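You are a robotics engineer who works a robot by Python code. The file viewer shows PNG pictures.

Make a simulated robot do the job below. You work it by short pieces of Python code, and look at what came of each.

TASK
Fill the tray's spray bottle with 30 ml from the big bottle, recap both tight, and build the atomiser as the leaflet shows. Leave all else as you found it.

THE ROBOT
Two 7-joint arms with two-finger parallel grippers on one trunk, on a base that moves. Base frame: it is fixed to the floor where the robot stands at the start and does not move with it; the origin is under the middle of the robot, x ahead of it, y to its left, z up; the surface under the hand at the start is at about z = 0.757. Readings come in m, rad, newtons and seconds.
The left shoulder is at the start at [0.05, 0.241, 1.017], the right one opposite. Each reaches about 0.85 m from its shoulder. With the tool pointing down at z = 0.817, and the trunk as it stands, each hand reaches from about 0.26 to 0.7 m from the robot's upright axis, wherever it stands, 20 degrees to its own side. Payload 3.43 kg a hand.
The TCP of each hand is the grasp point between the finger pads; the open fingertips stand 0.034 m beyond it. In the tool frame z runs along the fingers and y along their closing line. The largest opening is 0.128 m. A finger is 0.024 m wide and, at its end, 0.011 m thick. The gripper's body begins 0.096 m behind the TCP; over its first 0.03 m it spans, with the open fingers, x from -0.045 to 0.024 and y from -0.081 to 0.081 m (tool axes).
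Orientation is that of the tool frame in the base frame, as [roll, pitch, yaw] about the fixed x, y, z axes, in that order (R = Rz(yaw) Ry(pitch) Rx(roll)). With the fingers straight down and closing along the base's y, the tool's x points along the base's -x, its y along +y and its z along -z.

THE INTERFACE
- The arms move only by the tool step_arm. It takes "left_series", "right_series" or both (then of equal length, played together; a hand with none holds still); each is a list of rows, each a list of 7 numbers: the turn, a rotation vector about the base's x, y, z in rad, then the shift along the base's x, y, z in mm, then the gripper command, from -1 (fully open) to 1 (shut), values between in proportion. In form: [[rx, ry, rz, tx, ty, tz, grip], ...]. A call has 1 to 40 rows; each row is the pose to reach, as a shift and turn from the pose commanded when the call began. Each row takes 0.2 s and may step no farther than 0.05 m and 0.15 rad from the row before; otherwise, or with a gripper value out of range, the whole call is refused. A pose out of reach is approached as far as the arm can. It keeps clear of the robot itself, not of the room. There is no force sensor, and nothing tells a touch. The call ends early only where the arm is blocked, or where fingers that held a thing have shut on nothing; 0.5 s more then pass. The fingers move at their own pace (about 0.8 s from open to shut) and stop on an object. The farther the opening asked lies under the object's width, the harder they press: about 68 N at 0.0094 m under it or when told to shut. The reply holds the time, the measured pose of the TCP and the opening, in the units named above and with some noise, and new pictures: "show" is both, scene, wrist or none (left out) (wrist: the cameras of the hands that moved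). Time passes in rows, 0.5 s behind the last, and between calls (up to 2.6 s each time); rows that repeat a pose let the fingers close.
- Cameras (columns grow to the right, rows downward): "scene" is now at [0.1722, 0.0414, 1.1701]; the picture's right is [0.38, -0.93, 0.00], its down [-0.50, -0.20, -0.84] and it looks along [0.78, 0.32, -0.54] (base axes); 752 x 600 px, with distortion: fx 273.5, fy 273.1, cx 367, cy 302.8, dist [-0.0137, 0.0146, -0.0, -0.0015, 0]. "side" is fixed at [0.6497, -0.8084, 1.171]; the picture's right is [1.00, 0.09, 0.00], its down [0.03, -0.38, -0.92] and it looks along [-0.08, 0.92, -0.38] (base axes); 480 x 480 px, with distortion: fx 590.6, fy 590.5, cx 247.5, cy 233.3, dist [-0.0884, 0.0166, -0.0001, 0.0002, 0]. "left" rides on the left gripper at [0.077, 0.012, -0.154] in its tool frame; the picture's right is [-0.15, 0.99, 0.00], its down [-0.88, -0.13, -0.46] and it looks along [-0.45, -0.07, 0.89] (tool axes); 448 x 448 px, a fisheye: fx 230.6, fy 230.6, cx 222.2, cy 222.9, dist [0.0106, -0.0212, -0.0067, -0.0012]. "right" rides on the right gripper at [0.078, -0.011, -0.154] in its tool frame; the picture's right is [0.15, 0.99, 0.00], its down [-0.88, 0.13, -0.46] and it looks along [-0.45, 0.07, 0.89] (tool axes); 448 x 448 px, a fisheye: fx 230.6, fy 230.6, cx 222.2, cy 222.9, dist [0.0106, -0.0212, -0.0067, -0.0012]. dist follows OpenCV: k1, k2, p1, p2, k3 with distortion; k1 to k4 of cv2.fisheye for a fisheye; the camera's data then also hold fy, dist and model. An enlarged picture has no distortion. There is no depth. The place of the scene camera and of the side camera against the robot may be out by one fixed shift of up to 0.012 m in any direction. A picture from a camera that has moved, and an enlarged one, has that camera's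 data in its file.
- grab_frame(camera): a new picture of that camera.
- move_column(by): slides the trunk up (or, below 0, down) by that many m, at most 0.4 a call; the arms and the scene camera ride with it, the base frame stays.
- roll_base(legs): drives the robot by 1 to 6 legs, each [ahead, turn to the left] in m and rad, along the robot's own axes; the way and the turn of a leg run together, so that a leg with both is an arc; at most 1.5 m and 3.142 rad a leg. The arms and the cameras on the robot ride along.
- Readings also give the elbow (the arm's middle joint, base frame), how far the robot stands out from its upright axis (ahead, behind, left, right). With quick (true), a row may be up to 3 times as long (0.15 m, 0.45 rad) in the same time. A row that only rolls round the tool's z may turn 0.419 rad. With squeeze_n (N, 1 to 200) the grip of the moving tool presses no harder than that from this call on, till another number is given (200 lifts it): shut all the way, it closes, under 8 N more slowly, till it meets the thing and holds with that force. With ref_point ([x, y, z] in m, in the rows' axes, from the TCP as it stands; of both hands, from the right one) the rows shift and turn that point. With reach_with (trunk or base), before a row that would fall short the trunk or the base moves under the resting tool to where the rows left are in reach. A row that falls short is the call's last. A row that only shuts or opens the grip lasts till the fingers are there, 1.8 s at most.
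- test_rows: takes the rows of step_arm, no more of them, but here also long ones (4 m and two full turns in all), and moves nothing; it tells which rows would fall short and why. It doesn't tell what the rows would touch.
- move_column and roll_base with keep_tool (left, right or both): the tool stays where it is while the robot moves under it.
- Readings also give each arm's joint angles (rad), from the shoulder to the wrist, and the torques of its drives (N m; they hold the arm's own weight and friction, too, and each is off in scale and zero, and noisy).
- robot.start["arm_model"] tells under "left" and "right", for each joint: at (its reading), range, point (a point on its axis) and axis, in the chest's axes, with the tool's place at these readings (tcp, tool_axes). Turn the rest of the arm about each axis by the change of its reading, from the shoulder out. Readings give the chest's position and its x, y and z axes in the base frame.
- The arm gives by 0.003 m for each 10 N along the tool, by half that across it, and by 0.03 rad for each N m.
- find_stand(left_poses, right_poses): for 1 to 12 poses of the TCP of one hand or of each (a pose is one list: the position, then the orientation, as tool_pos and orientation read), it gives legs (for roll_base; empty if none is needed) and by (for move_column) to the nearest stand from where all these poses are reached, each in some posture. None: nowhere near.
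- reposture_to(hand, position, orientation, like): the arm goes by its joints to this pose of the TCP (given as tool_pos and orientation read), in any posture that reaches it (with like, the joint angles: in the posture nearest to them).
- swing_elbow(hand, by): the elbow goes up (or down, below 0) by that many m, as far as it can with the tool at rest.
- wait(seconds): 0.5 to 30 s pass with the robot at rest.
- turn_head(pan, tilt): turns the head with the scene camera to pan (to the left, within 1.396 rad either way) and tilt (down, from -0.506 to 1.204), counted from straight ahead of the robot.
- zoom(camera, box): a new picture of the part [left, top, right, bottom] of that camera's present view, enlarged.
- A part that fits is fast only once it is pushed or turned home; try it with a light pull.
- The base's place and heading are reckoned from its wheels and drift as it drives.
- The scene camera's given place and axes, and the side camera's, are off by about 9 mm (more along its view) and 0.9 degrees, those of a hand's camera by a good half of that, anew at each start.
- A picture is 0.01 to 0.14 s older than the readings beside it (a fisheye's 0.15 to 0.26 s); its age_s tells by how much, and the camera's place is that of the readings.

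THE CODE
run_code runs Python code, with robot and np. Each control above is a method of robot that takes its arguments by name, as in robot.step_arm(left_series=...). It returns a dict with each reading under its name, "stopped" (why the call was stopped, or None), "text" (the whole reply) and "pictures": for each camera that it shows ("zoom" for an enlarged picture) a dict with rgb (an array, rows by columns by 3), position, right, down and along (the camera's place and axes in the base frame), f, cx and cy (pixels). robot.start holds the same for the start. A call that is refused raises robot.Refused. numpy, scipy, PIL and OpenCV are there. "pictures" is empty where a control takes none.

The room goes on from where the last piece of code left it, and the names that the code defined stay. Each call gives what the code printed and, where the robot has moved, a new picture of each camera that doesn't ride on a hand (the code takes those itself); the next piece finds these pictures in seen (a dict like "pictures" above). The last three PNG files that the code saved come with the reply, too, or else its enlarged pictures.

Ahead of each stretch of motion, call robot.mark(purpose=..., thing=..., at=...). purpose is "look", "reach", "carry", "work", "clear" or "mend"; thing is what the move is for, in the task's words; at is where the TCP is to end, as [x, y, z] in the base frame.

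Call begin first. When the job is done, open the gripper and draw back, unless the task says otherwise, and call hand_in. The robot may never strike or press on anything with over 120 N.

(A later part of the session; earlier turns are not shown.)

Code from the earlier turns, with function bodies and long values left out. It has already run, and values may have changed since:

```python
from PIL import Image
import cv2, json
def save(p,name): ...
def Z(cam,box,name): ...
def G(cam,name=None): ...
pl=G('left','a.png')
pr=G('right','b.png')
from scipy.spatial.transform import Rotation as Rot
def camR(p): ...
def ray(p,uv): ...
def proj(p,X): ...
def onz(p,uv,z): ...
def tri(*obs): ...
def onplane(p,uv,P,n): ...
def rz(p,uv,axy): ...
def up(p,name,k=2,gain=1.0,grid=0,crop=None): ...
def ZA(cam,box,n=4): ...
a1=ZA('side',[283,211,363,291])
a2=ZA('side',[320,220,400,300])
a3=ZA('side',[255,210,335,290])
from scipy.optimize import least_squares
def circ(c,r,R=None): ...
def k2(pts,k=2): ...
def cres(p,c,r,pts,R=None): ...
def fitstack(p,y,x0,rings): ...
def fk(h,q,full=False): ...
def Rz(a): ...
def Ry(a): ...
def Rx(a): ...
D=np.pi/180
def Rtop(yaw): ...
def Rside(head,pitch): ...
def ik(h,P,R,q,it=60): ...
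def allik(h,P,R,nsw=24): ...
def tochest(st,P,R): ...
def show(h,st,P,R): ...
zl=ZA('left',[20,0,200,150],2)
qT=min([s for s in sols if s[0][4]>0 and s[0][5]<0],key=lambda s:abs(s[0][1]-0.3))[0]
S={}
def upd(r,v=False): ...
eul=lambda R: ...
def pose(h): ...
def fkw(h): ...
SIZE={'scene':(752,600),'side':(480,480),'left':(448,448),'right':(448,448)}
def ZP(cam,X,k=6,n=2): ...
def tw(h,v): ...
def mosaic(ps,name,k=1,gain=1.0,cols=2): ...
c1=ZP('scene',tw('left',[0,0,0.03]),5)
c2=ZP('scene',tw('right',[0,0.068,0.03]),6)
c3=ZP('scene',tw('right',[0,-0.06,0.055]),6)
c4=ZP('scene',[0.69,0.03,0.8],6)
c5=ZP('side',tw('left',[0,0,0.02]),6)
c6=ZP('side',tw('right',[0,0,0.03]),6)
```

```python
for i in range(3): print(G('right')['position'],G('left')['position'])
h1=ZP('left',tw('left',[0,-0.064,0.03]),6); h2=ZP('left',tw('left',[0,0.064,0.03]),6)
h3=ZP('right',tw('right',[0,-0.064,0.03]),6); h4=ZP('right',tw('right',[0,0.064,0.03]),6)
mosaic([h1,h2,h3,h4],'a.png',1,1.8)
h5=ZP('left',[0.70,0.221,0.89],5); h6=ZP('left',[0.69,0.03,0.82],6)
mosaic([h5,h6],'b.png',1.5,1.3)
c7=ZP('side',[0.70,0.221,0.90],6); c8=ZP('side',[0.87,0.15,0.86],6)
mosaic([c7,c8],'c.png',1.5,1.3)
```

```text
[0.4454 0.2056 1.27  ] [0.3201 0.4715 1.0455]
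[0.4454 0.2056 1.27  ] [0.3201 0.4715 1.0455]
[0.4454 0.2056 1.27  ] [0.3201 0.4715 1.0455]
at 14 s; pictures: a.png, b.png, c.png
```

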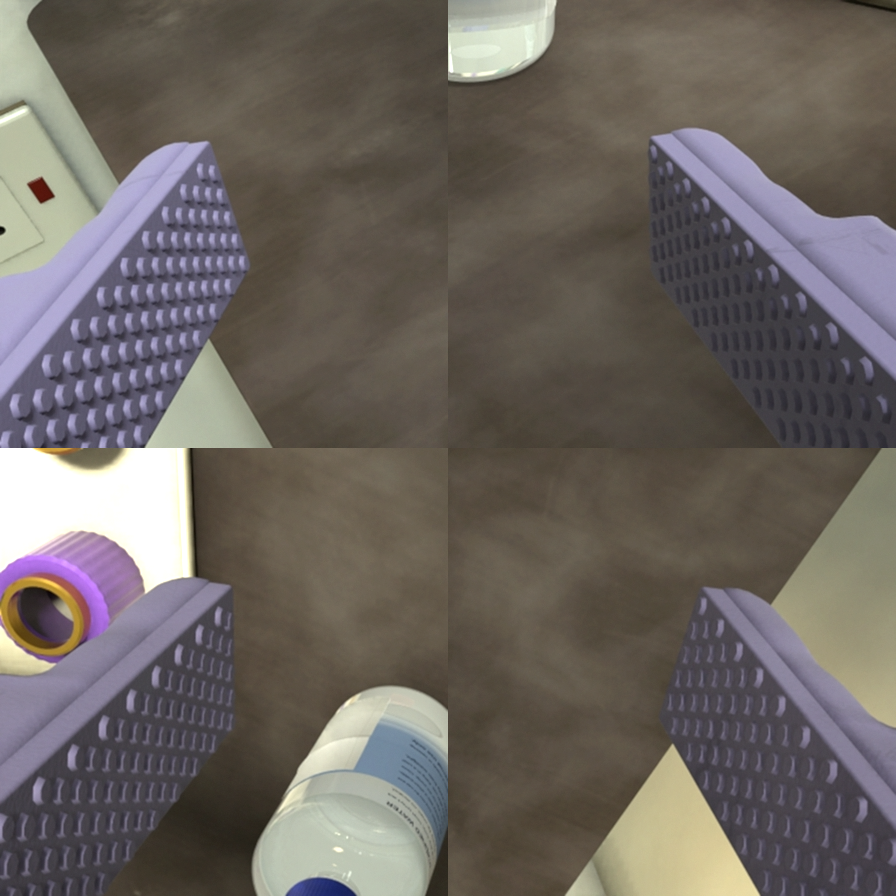

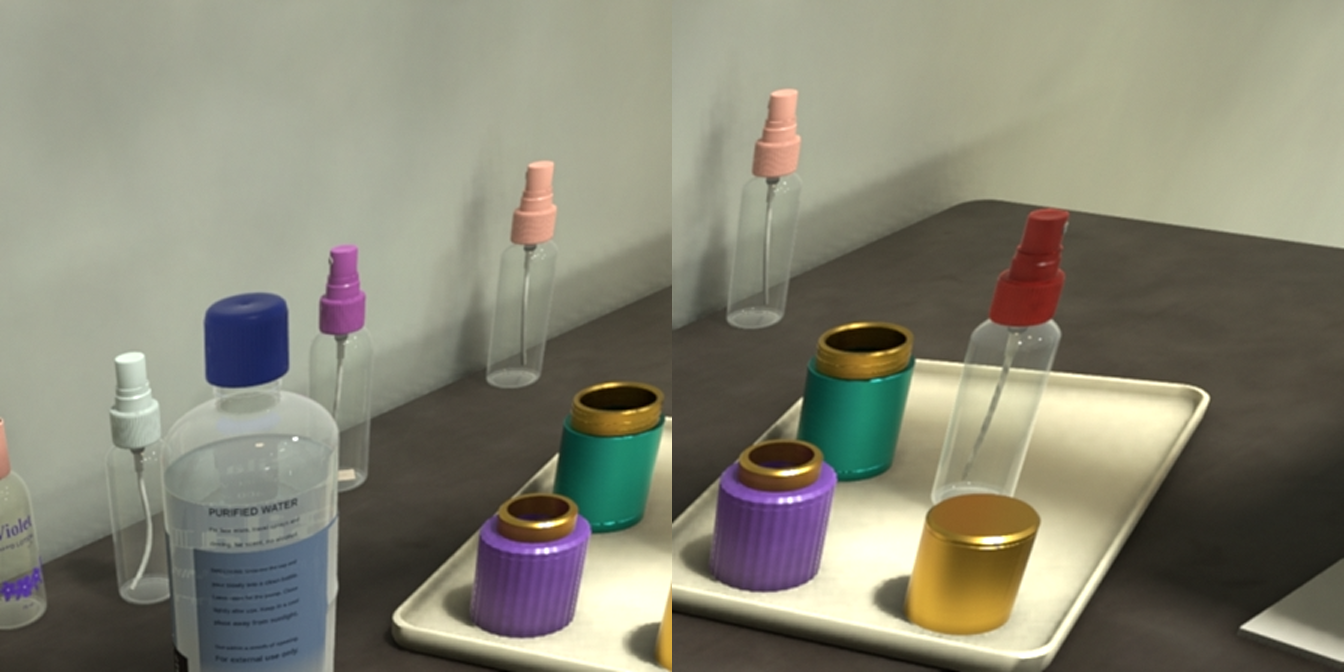

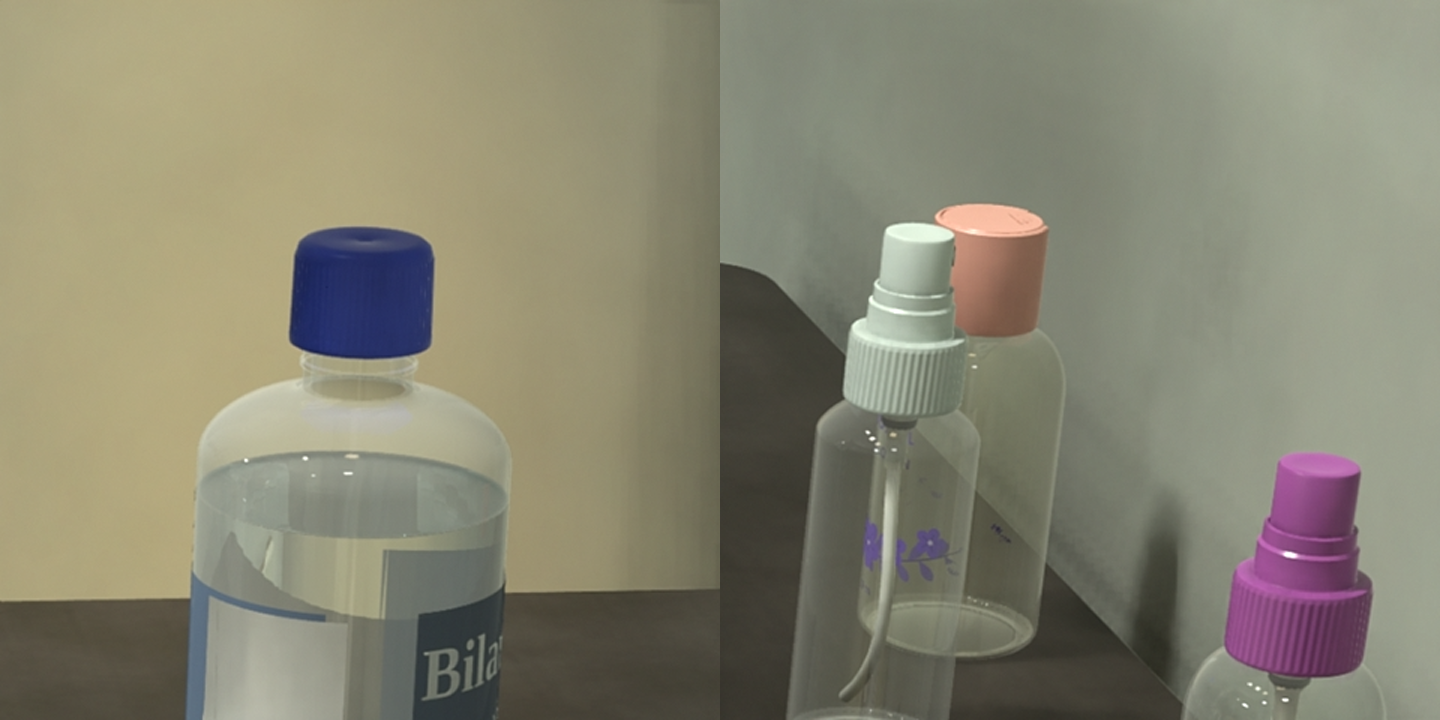

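```python
OBS=[]  # (pic, feature, uv, sigma)
def ob(p,f,uv,k=1,s=1.5): OBS.append((p,f,k2(uv,k),s))
for a in (a1,a2,a3): a['cam']='side'
L,R_='left','right'
ob(c1,(L,1,-1),(291,138));ob(c1,(L,-1,-1),(302,197));ob(c1,(L,1,1),(573,305))
ob(c2,(R_,1,1),(471,294),s=2);ob(c3,(R_,1,-1),(466,195),s=2);ob(c3,(R_,-1,-1),(428,128),s=3)
ob(c5,(L,1,-1),(570,293),1.5);ob(c5,(L,-1,-1),(537,383),1.5)
ob(c6,(R_,1,1),(212,374),1.5);ob(c6,(R_,-1,1),(321,372),1.5);ob(c6,(R_,1,-1),(410,425),1.5)
ob(h1,(L,1,-1),(209,141));ob(h1,(L,-1,-1),(249,267),s=2.5);ob(h2,(L,1,1),(203,137));ob(h2,(L,-1,1),(205,268),s=3)
ob(h3,(R_,1,-1),(232,137));ob(h3,(R_,-1,-1),(233,278),s=3);ob(h4,(R_,1,1),(255,139));ob(h4,(R_,-1,1),(214,272),s=3)
ob(c3,'blue',(389,325),s=2);ob(c3,'pink',(377,210));ob(c3,'white',(520,220))
ob(c4,'pump',(567,144));ob(c4,'teal',(487,131));ob(c4,'sleeve',(253,223));ob(c4,'gold',(337,391))
ob(h3,'sleeve',(41,168))
ob(h5,'blue',(246,303),1.5);ob(h5,'white',(129,358),1.5);ob(h5,'magenta',(344,249),1.5);ob(h5,'teal',(618,397),1.5);ob(h5,'sleeve',(538,510),1.5)
ob(h6,'pump',(377,214),1.5);ob(h6,'teal',(195,339),1.5);ob(h6,'sleeve',(110,458),1.5);ob(h6,'gold',(312,516),1.5)
ob(c7,'blue',(364,239),1.5);ob(c8,'white',(200,233),1.5);ob(c8,'pink',(272,219),1.5);ob(c8,'magenta',(600,464),1.5)
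ob(a1,'pump',(498,53),2);ob(a2,'teal',(582,366),2);ob(a3,'gold',(326,373),2);ob(a1,'sleeve',(550,231),2,3)
CAL={c:np.zeros(6) for c in SIZE}; PTS={}; FG=np.array([.012,0,.001,.034]); AOFF={L:np.zeros(3),R_:np.zeros(3)}
def corr(p,cal=None):
    c=(cal or CAL)[p['cam']]; q={k:v for k,v in p.items()}
    B=p['poses'][p['cam']][1] if p['cam'] in (L,R_) else np.eye(3)
    dR=Rot.from_rotvec(B@c[:3]).as_matrix()
    q['position']=np.array(p['position'])+B@c[3:]
    for k in ('right','down','along'): q[k]=dR@np.array(p[k])
    return q
def bundle(verbose=True):
    global FG
    names=sorted({o[1] for o in OBS if isinstance(o[1],str)}); cams=list(SIZE)
    for n in names:
        if n not in PTS: PTS[n]=tri(*[(o[0],o[2]) for o in OBS if o[1]==n])[0]
    def unpack(v): return {c:v[6*i:6*i+6] for i,c in enumerate(cams)},v[24:28],{L:v[28:31],R_:np.zeros(3)},{n:v[31+3*i:34+3*i] for i,n in enumerate(names)}
    def f(v,raw=False):
        cal,fg,ao,pts=unpack(v); r=[]
        for p,ft,uv,s in OBS:
            q=corr(p,cal)
            if p['cam'] in ao: q['position']=q['position']+ao[p['cam']]
            if isinstance(ft,str): X=pts[ft]
            else:
                P,R=p['poses'][ft[0]]; X=P+ao[ft[0]]+R@np.array([ft[1]*fg[0]+fg[1],ft[2]*(p['gap'][ft[0]]/2+fg[2]),fg[3]])
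            r.append((proj(q,X)-uv)/(1 if raw else s))
        if raw: return r
        for c in cams: r.append(cal[c]/(np.array([.012]*3+[.01]*3) if c in('scene','side') else np.array([.007]*3+[.004]*3)))
        r.append((fg-[.012,0,.001,.034])/np.array([.0005,.0003,.0007,.0007])); r.append(ao[L]/0.001)
        return np.concatenate(r)
    v0=np.concatenate([CAL[c] for c in cams]+[FG,AOFF[L]]+[PTS[n] for n in names])
    s=least_squares(f,v0,x_scale=1e-3,loss='soft_l1',f_scale=2)
    cal,FG,ao,pts=unpack(s.x); CAL.update(cal); AOFF.update(ao); PTS.update(pts)
    sd=np.sqrt(np.diag(np.linalg.inv(s.jac.T@s.jac)))
    if verbose:
        for c in cams: print(c,CAL[c])
        print('FG',FG,'AOFF',AOFF[L])
        for i,n in enumerate(names): print(n,PTS[n],'+-',sd[31+3*i:34+3*i])
        rr=f(s.x,True); print('rms',np.sqrt(np.mean(np.square(rr))))
        for o,r in zip(OBS,rr):
            if np.linalg.norm(r)>2*o[3]: print('  out',o[0]['cam'],o[1],r)
bundle()
```

```text
scene [ 0.0014  0.005   0.0177 -0.0081  0.005  -0.0037]
side [ 0.0012  0.0048  0.003   0.004  -0.0085  0.0014]
left [-0.0052  0.002   0.0067 -0.0036 -0.0001  0.0005]
right [ 0.0006 -0.0011  0.0005 -0.0054 -0.0003  0.0076]
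FG [0.0119 0.     0.001  0.0337] AOFF [-0.0005  0.0004  0.0005]
blue [0.6998 0.2379 0.9212] +- [0.0012 0.001  0.0011]
gold [0.6284 0.0605 0.7987] +- [0.0014 0.0014 0.0016]
magenta [0.8943 0.061  0.8701] +- [0.0023 0.0019 0.0018]
pink [0.8778 0.2767 0.8496] +- [0.0021 0.0015 0.0018]
pump [ 0.6908 -0.0107  0.8714] +- [0.0015 0.0018 0.0015]
sleeve [0.7036 0.0918 0.8069] +- [0.0016 0.0014 0.0016]
teal [ 0.7592 -0.0021  0.8143] +- [0.0019 0.0018 0.0017]
white [0.85   0.2085 0.8667] +- [0.002  0.0013 0.0016]
rms 1.1194719992196813
  out scene ('right', -1, -1) [2.3628 6.1517]
  out side ('left', 1, -1) [-2.7641  1.8917]
at 14 s; pictures: none, as the robot has not moved
```

```python
from scipy.interpolate import PchipInterpolator
CMD={h:list(pose(h)) for h in (L,R_)}; GR={L:-1.,R_:-1.}
gc=lambda gap: float(np.clip(1-2*gap/0.128,-1,1))
def rows(h,ps):
    P0_,R0=CMD[h]
    return [[float(a) for a in np.r_[Rot.from_matrix(R@R0.T).as_rotvec(),(np.array(P)-P0_)*1000,g]] for P,R,g in ps]
def brief(h):
    P,R=pose(h); e=Rot.from_matrix(R@CMD[h][1].T).as_rotvec()
    print(h[0].upper(),'t',S['time'],P,'err mm',np.round((P-CMD[h][0])*1000,1),'rot',np.round(e,3),'gap',S[h+'_finger_gap'],'q',np.round(S[h+'_joint angles'],2),'tq',S[h+'_joint torques'],'elb',np.round(S[h+'_elbow'],3))
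def play(l=None,r=None,v=True,test=False,**kw):
    if l is not None and r is not None:
        n=max(len(l),len(r)); l=l+[l[-1]]*(n-len(l)); r=r+[r[-1]]*(n-len(r))
    a={}
    if l is not None: a['left_series']=rows(L,l)
    if r is not None: a['right_series']=rows(R_,r)
    if test: print(robot.test_rows(**a)['text']); return
    o=robot.step_arm(**a,**kw); upd(o)
    for h,ps in ((L,l),(R_,r)):
        if ps is None: continue
        CMD[h]=[np.array(ps[-1][0],float),ps[-1][1]]; GR[h]=ps[-1][2]
        if v or o['stopped']: brief(h)
    if o['stopped']: print(o['text']); raise RuntimeError('stopped')
    return o
def spline(wps,mk,n=None,vmax=0.035,wmax=0.13,ease=True):
    "wps: rows of [x,y,z,angles...,grip]; mk(angles)->R"
    A=np.array(wps,float); seg=np.maximum(np.linalg.norm(np.diff(A[:,:3],axis=0),axis=1)/vmax,np.linalg.norm(np.diff(A[:,3:-1],axis=0),axis=1)*D/wmax); seg=np.maximum(seg,1e-3)
    t=np.r_[0,np.cumsum(seg)]; F=PchipInterpolator(t,A); n=n or int(np.ceil(t[-1]*1.15))+1
    while True:
        u=np.arange(n+1)/n
        if ease: u=0.6*u+0.4*(3*u**2-2*u**3)
        B=F(u*t[-1]); ps=[(b[:3],mk(*b[3:-1]),float(np.clip(b[-1],-1,1))) for b in B]
        dm=max(np.linalg.norm(ps[i+1][0]-ps[i][0]) for i in range(n)); am=max(Rot.from_matrix(ps[i+1][1]@ps[i][1].T).magnitude() for i in range(n))
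        if dm<0.047 and am<max(wmax*1.04,0.144): return ps[1:]
        n+=1
BIG=np.array([0.6998,0.2379]); BIG0=BIG.copy()
pl_=spline([[*CMD[L][0],-22.4,19.8,-1],[BIG[0]-0.075,BIG[1]+0.072,0.835,-45,20,gc(.1)],[*BIG,0.827,-45,20,gc(.09)]],Rside,n=20)
pr_=spline([[*CMD[R_][0],25.6,-1],[*BIG,0.975,-270,gc(.055)]],Rtop,n=20,wmax=0.35)
play(pl_,pr_,test=True)
robot.mark(purpose='reach',thing='big bottle and its cap',at=[*BIG,0.827])
try: play(pl_,pr_)
except robot.Refused as e: print('refused',e)
print(S['chest position'])
```

```text
right hand would fall short: row 12, 13, 14, 15, 16, 17, 18, 19, 20 (row 12: joint 7 at its end (1 is at the shoulder); short by 0.005 m and 2.286 rad; another posture of the arm reaches the last pose; with reach_with the robot looks for a place from which the rows are in reach)
refused row 1 steps farther than a row can; nothing moved
[0.0971, 0.0997, 1.1371]
at 14 s; pictures: scene, side
```

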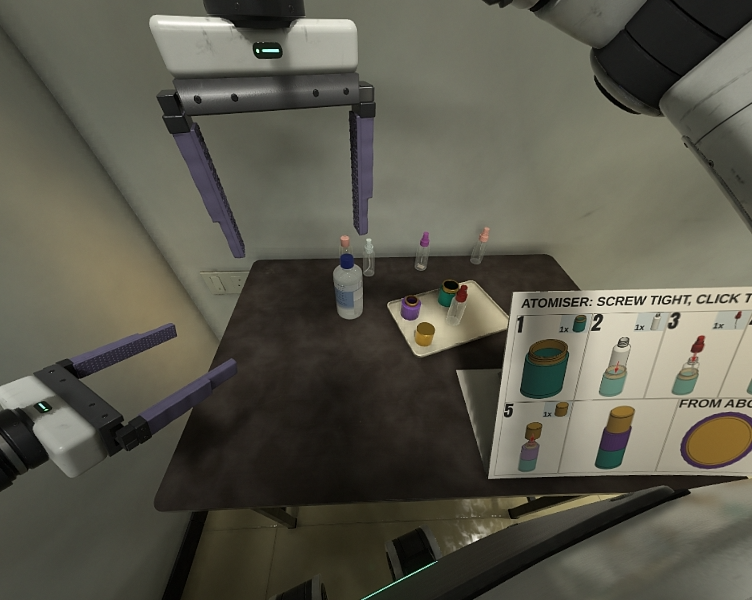

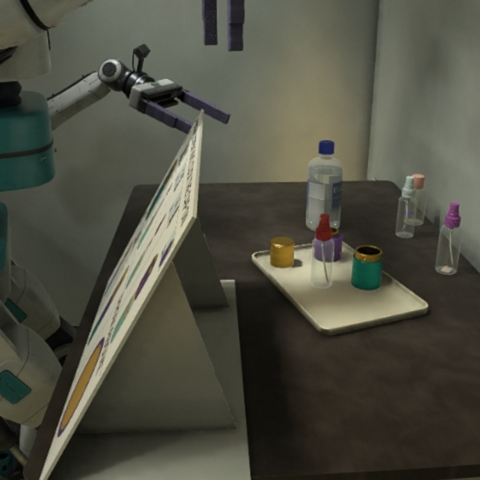

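```python
def rows(h,ps):
    P0_,R0=CMD[h]; out=[]; prev=np.zeros(3)
    for P,R,g in ps:
        v=Rot.from_matrix(R@R0.T).as_rotvec(); a=np.linalg.norm(v)
        if a>1e-6:
            v=min([v,v*(1-2*np.pi/a),v*(1+2*np.pi/a)],key=lambda w:np.linalg.norm(w-prev))
        prev=v; out.append([float(x) for x in np.r_[v,(np.array(P)-P0_)*1000,g]])
    return out
pl_=spline([[*CMD[L][0],-22.4,19.8,-1],[BIG[0]-0.075,BIG[1]+0.072,0.835,-45,20,gc(.1)],[*BIG,0.827,-45,20,gc(.09)]],Rside,n=36)
pr_=spline([[*CMD[R_][0],25.6,-1],[*BIG,0.975,-265,gc(.055)]],Rtop,n=36,ease=False)
print(len(pr_))
play(pl_,pr_,test=True)
```

```text
36
every row is in reach
at 14 s; pictures: scene, side
```

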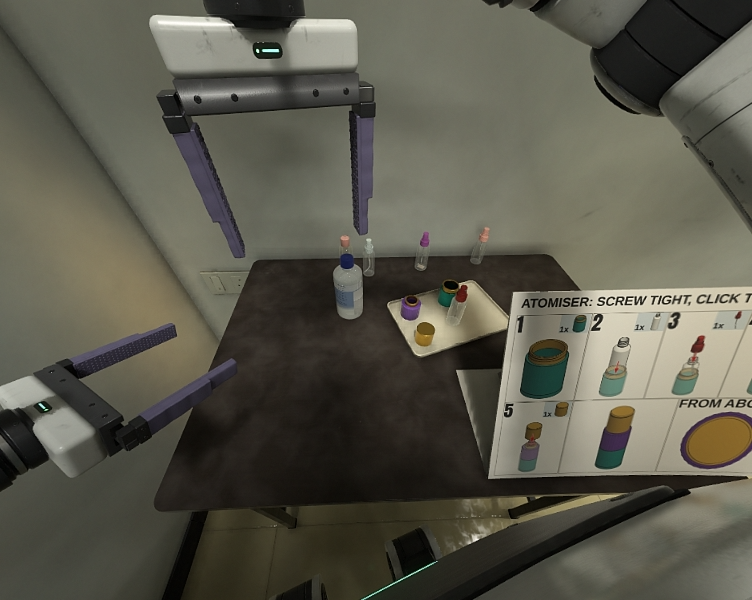

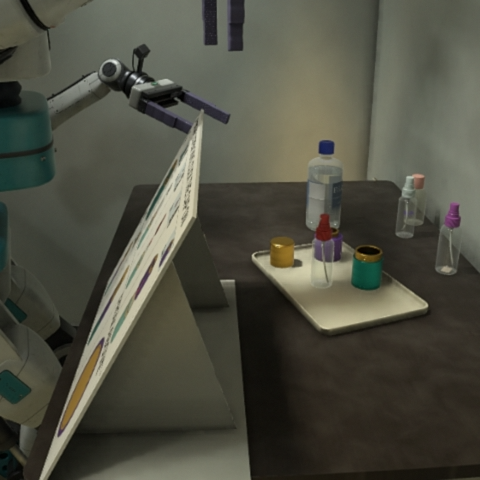

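```python
robot.mark(purpose='reach',thing='big bottle and its cap',at=[*BIG,0.827])
play(pl_,pr_)
print(S['chest position'])
def fing(p,h):
    P,R=p['poses'][h]; return np.array([P+AOFF[h]+R@np.array([sx*FG[0]+FG[1],sy*(p['gap'][h]/2+FG[2]),FG[3]]) for sx,sy in ((1,1),(-1,1),(1,-1),(-1,-1))])
def cc(p):
    q=corr(p)
    if p['cam'] in AOFF: q['position']=q['position']+AOFF[p['cam']]
    return q
def ov(p,pts=(),circles=(),hands=(L,R_),k=1,gain=1.4,lines=()):
    q=cc(p); a=np.clip(255*(np.asarray(p['rgb'])/255.)**(1/gain),0,255).astype(np.uint8); a=cv2.resize(a,None,fx=k,fy=k,interpolation=cv2.INTER_CUBIC)
    def px(X): return np.atleast_2d((proj(q,X)+0.5)*k-0.5)
    def dot(u,col):
        if np.all(np.abs(u)<5000): cv2.circle(a,tuple(int(round(x*16)) for x in u),32,col,-1,cv2.LINE_AA,4)
    for h in hands:
        for u in px(fing(p,h)): dot(u,(255,0,0))
    for X in pts: dot(px(X)[0],(0,255,0))
    for c in circles:
        for u in px(circ(*c))[::8]:
            if np.all(np.abs(u)<5000): cv2.circle(a,tuple(int(round(x*16)) for x in u),14,(0,255,0),-1,cv2.LINE_AA,4)
    for A,B in lines:
        for u in px(np.linspace(A,B,30)):
            if np.all(np.abs(u)<5000): cv2.circle(a,tuple(int(round(x*16)) for x in u),14,(255,255,0),-1,cv2.LINE_AA,4)
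    return a
X=PTS['blue']+[0,0,0.005]
v1=[ZP(c,X,k) for c,k in (('scene',6),('side',6),('right',4),('left',2))]
mosaic([ov(v1[0],[PTS['blue']]),ov(v1[1],[PTS['blue']],k=1.5)],'a.png')
mosaic([ov(v1[2],[PTS['blue']],k=1.5),ov(v1[3],[PTS['blue']],k=1.5)],'b.png')
```

```text
L t 21.8 [0.6995 0.2387 0.8268] err mm [-0.3  0.8 -0.2] rot [-0.001  0.003 -0.004] gap 0.0909 q [ 0.68 -0.1  -0.47  0.99  1.26 -0.88  1.98] tq [13.66, -3.49, 2.06, 7.32, 0.6, 0.45, 0.03] elb [0.243 0.393 0.908]
R t 21.8 [0.6983 0.2397 0.9734] err mm [-1.5  1.8 -1.6] rot [-0.001  0.002 -0.003] gap 0.0542 q [ 1.95  0.17 -2.18  0.88 -0.93  1.43  2.48] tq [17.9, 0.06, 4.1, -2.64, -0.05, 0.05, 0.16] elb [ 0.523 -0.002  1.24 ]
[0.0978, 0.0976, 1.136]
at 22 s; pictures: scene, side, a.png, b.png
```

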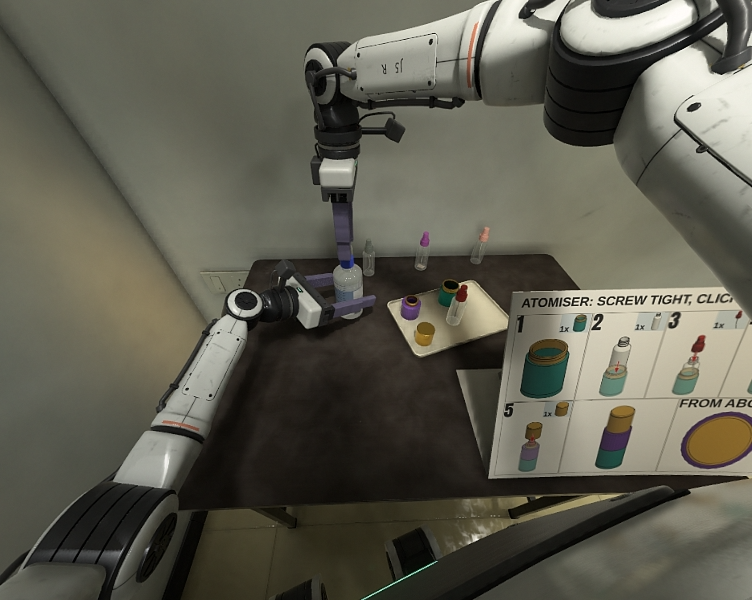

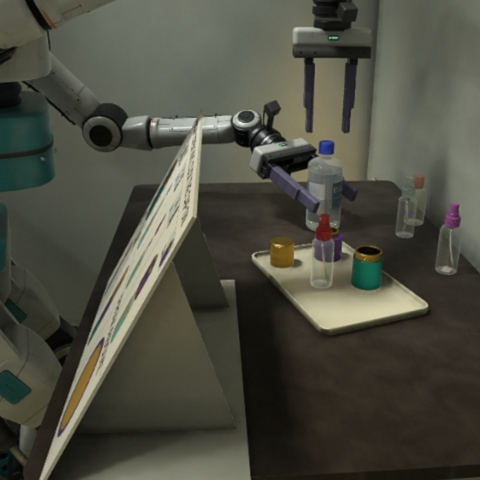

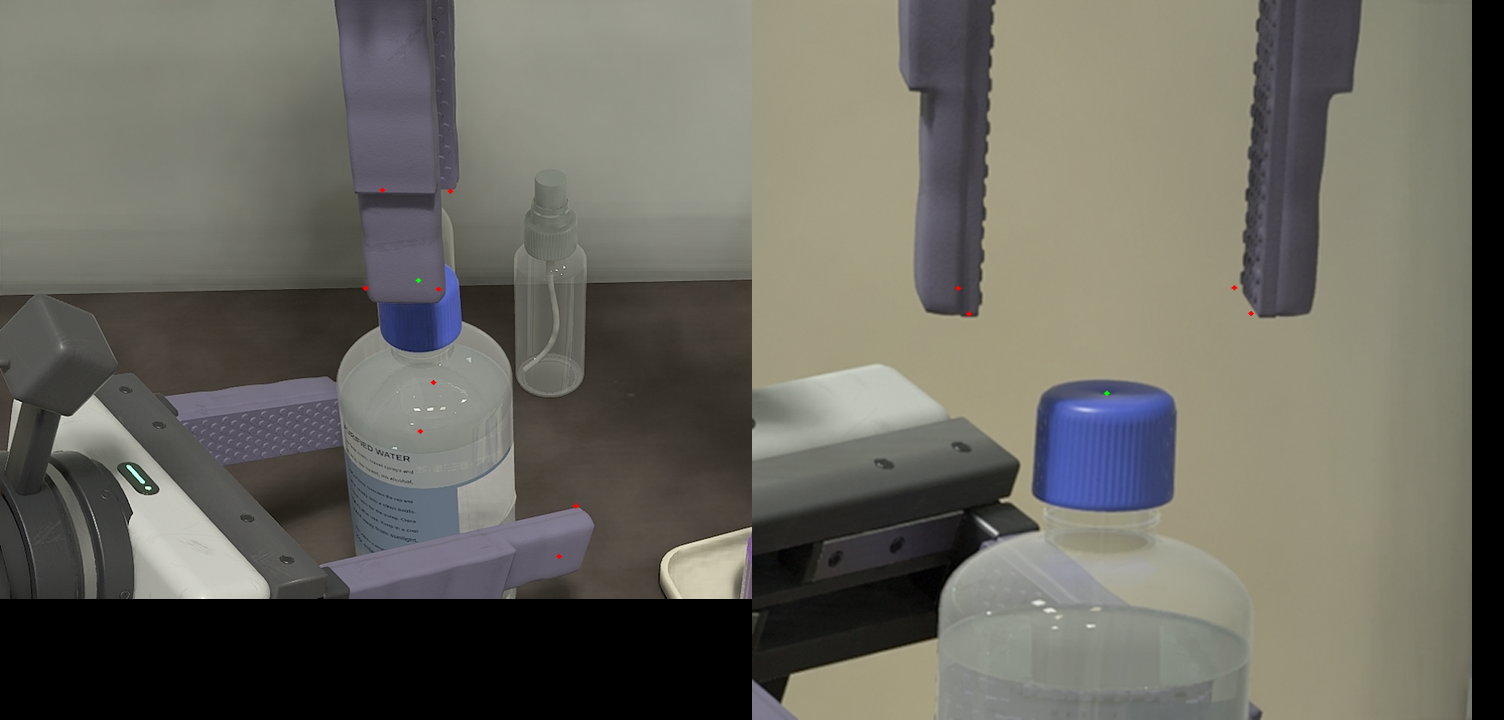

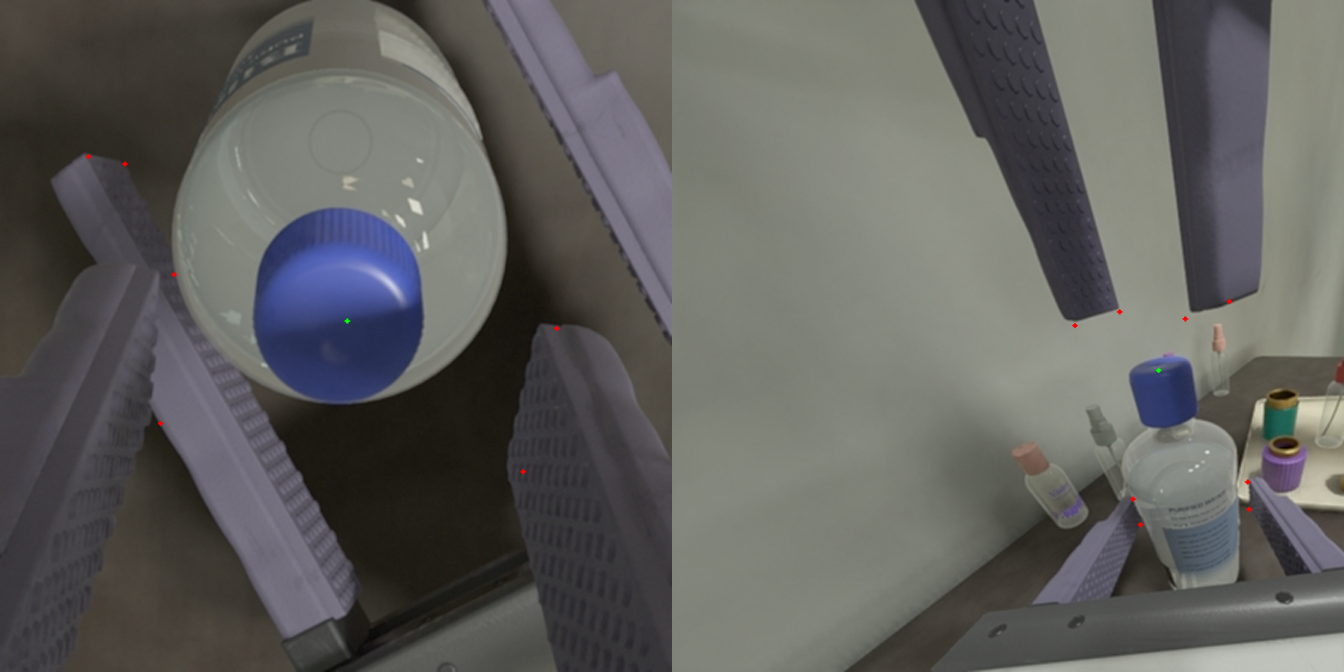

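```python
def campose(h):
    "tool pose from the hand camera's present data"
    p=G(h); Rc=camR(p); Rt=Rc@HC[h][1].T; Rt=Rot.from_matrix(Rt).as_matrix(); return np.array(p['position'])-Rt@HC[h][0],Rt
HC={}
for h,p in ((L,pl),(R_,pr)):
    P=np.array(robot.start[h+'_tool_pos']);R=Rot.from_euler('xyz',robot.start[h+'_orientation']).as_matrix()
    HC[h]=(R.T@(np.array(p['position'])-P),R.T@camR(p))
for h in (L,R_): print(h,HC[h][0],campose(h)[0],pose(h)[0])
g=S['right_finger_gap']/2; gl=S['left_finger_gap']/2
w1=[ZP('right',tw(R_,[0,-g,0.03]),6),ZP('right',tw(R_,[0,g,0.03]),6),ZP('left',tw(L,[0,-gl,0.03]),6),ZP('left',tw(L,[0,gl,0.03]),6)]
mosaic([ov(p,gain=1.8) for p in w1],'a.png')
w2=ZP('side',tw(R_,[0,0,-0.04]),3); w3=ZP('left',X,6)
mosaic([ov(w2,[PTS['blue']],k=2,lines=[(tw(R_,[0.02,0,-0.14]),tw(R_,[0.02,0,0.03]))]),ov(w3,[PTS['blue']],k=1.5)],'b.png')
p=G('right'); mosaic([p,pr],'c.png',1.5,1.3)
for p in w1+[v1[2]]: print(p['f'],p['cx'],p['cy'],p['along'])
```

```text
left [ 0.0776  0.01   -0.1536] [0.6976 0.2353 0.8278] [0.6995 0.2387 0.8268]
right [ 0.0781 -0.0116 -0.1537] [0.6987 0.239  0.9737] [0.6983 0.2397 0.9734]
1314.9 408.4 335.3 [-0.105   0.4417 -0.891 ]
1323.9 38.3 286.8 [-0.105   0.4417 -0.891 ]
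1276.1 532.4 262.0 [ 0.5249 -0.4383 -0.7296]
1269.8 -65.4 345.3 [ 0.5249 -0.4383 -0.7296]
867.3 228.8 321.8 [-0.105   0.4417 -0.891 ]
at 22 s; pictures: a.png, b.png, c.png
```

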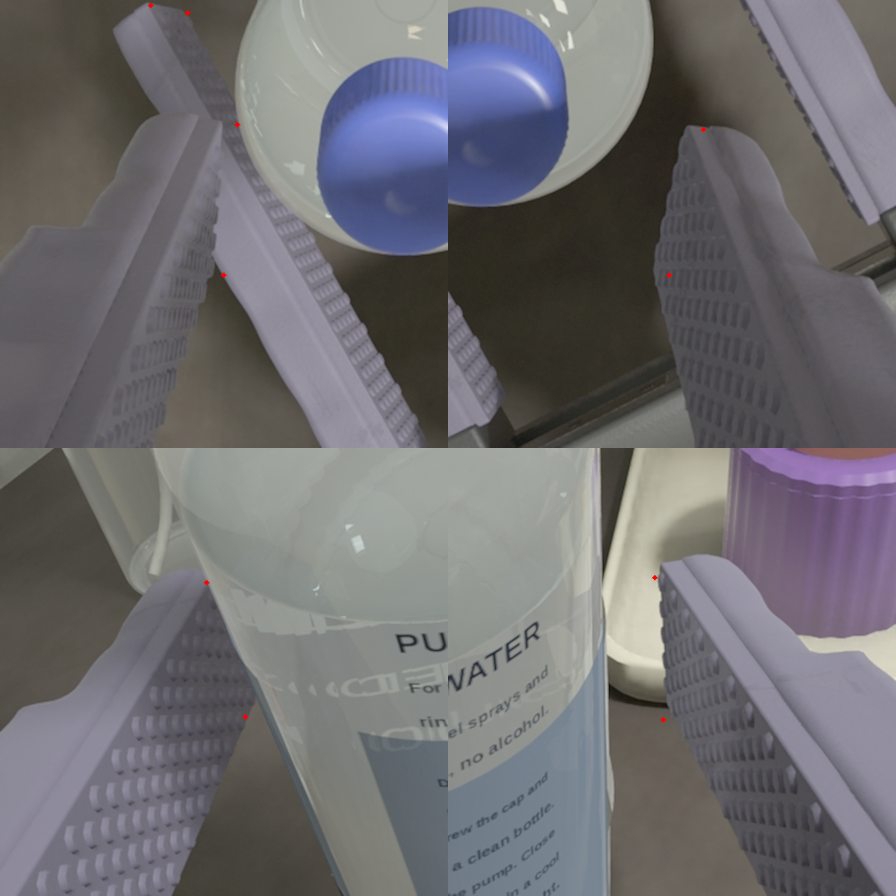

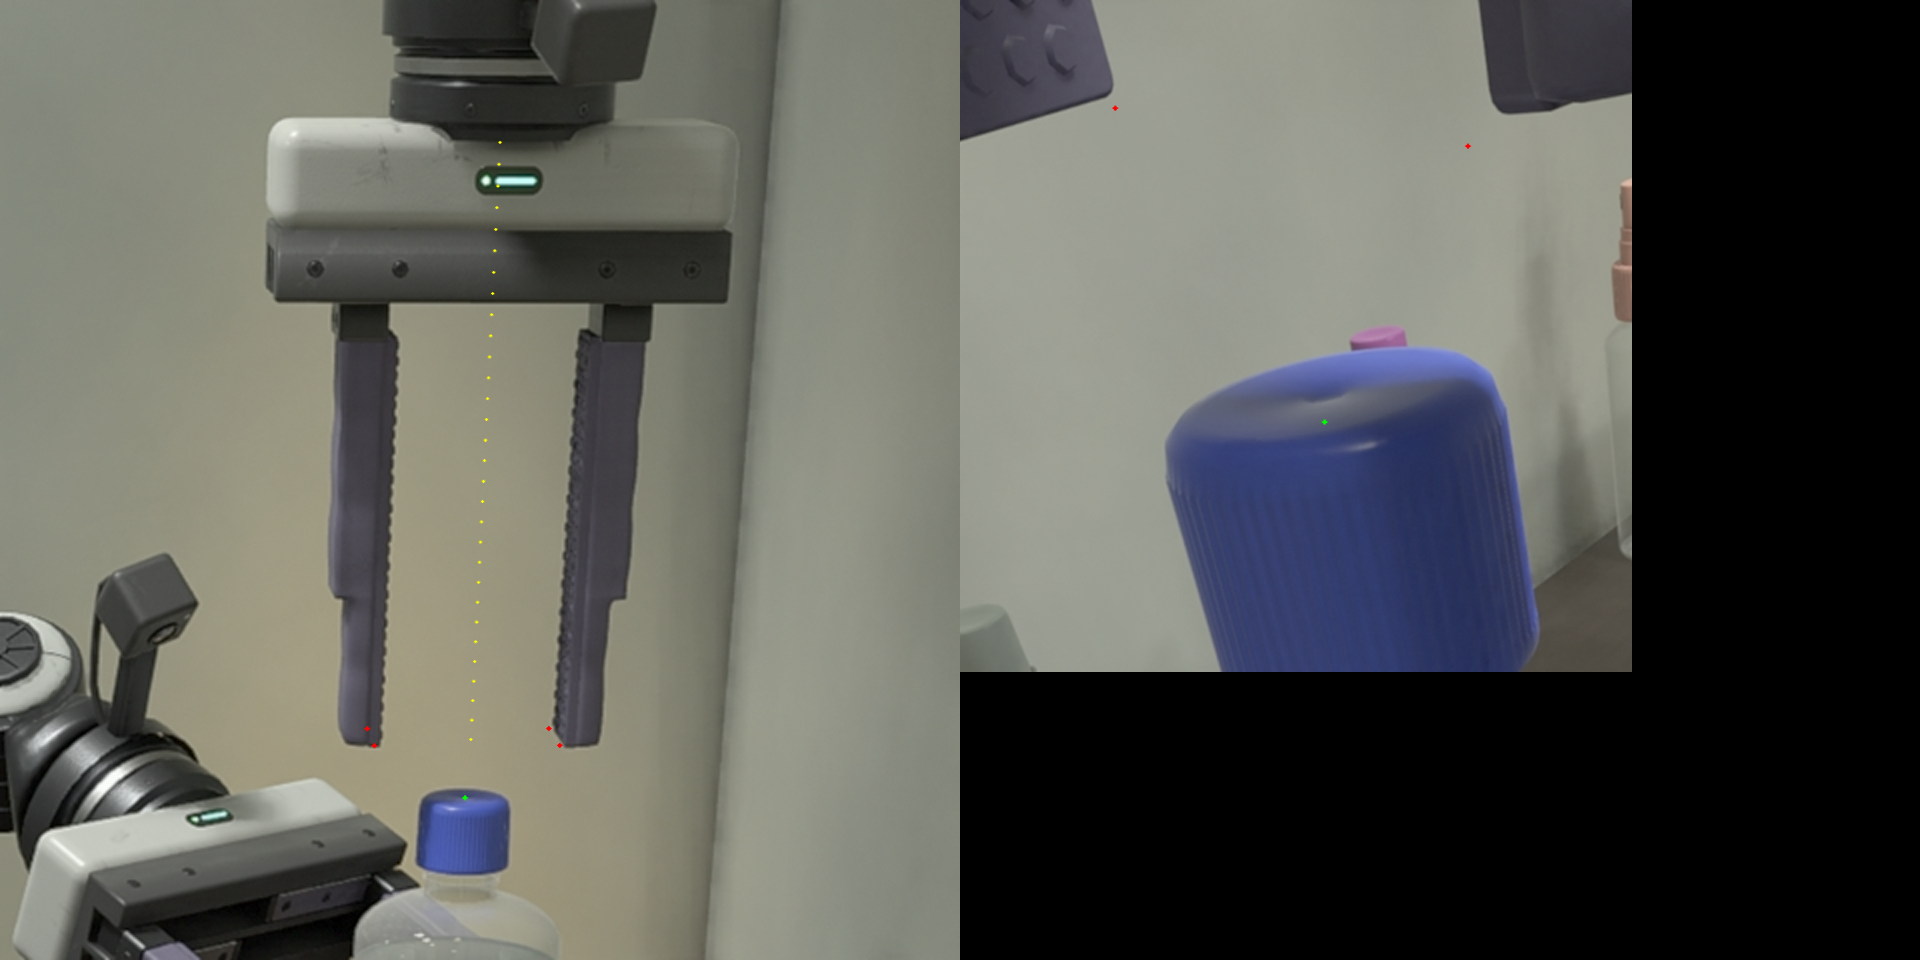

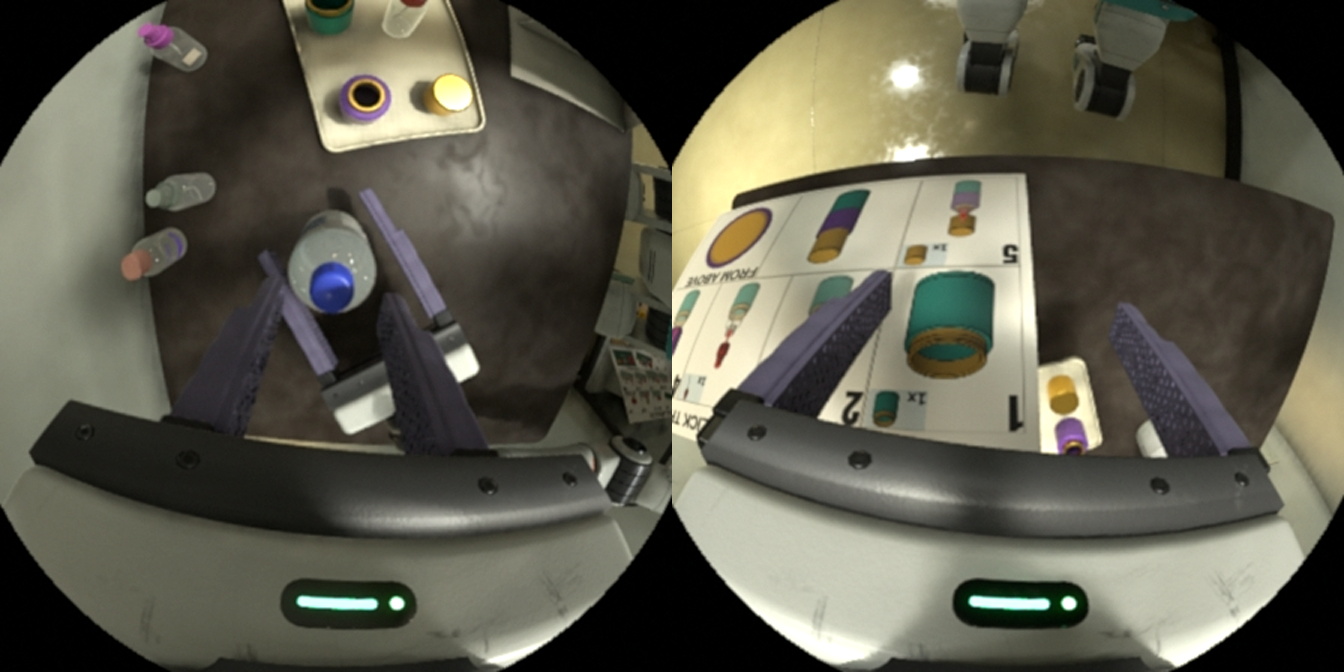

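```python
print(c3['position'],c3['along'],c3['right']);print(v1[0]['position'],v1[0]['along'],v1[0]['right'])
n_=lambda p,uv:((np.array(uv)-[p['cx'],p['cy']])/p['f'])
print('white top',n_(c3,(520,220)),n_(v1[0],(550,177)))
t1=ZP('scene',[0.69,0.03,0.8],6); t2=ZP('right',[0.68,0.05,0.8],3.3); t3=ZP('left',[0.72,0.04,0.82],5)
t4=ZP('side',tw(L,[0,0,0.03]),6)
mosaic([ov(t1,hands=(),gain=1.2),ov(t4,hands=(),k=1.5,gain=1.8)],'a.png')
mosaic([ov(t2,hands=(),k=1.5),ov(t3,hands=(),k=1.5)],'b.png')
```

```text
[0.2576 0.1385 1.2653] [ 0.6928  0.0668 -0.718 ] [ 0.0959 -0.9954  0.    ]
[0.2576 0.1385 1.2647] [ 0.6928  0.0668 -0.7181] [ 0.096  -0.9954 -0.0001]
white top [ 0.0062 -0.2314] [ 0.0064 -0.2321]
at 22 s; pictures: a.png, b.png
```

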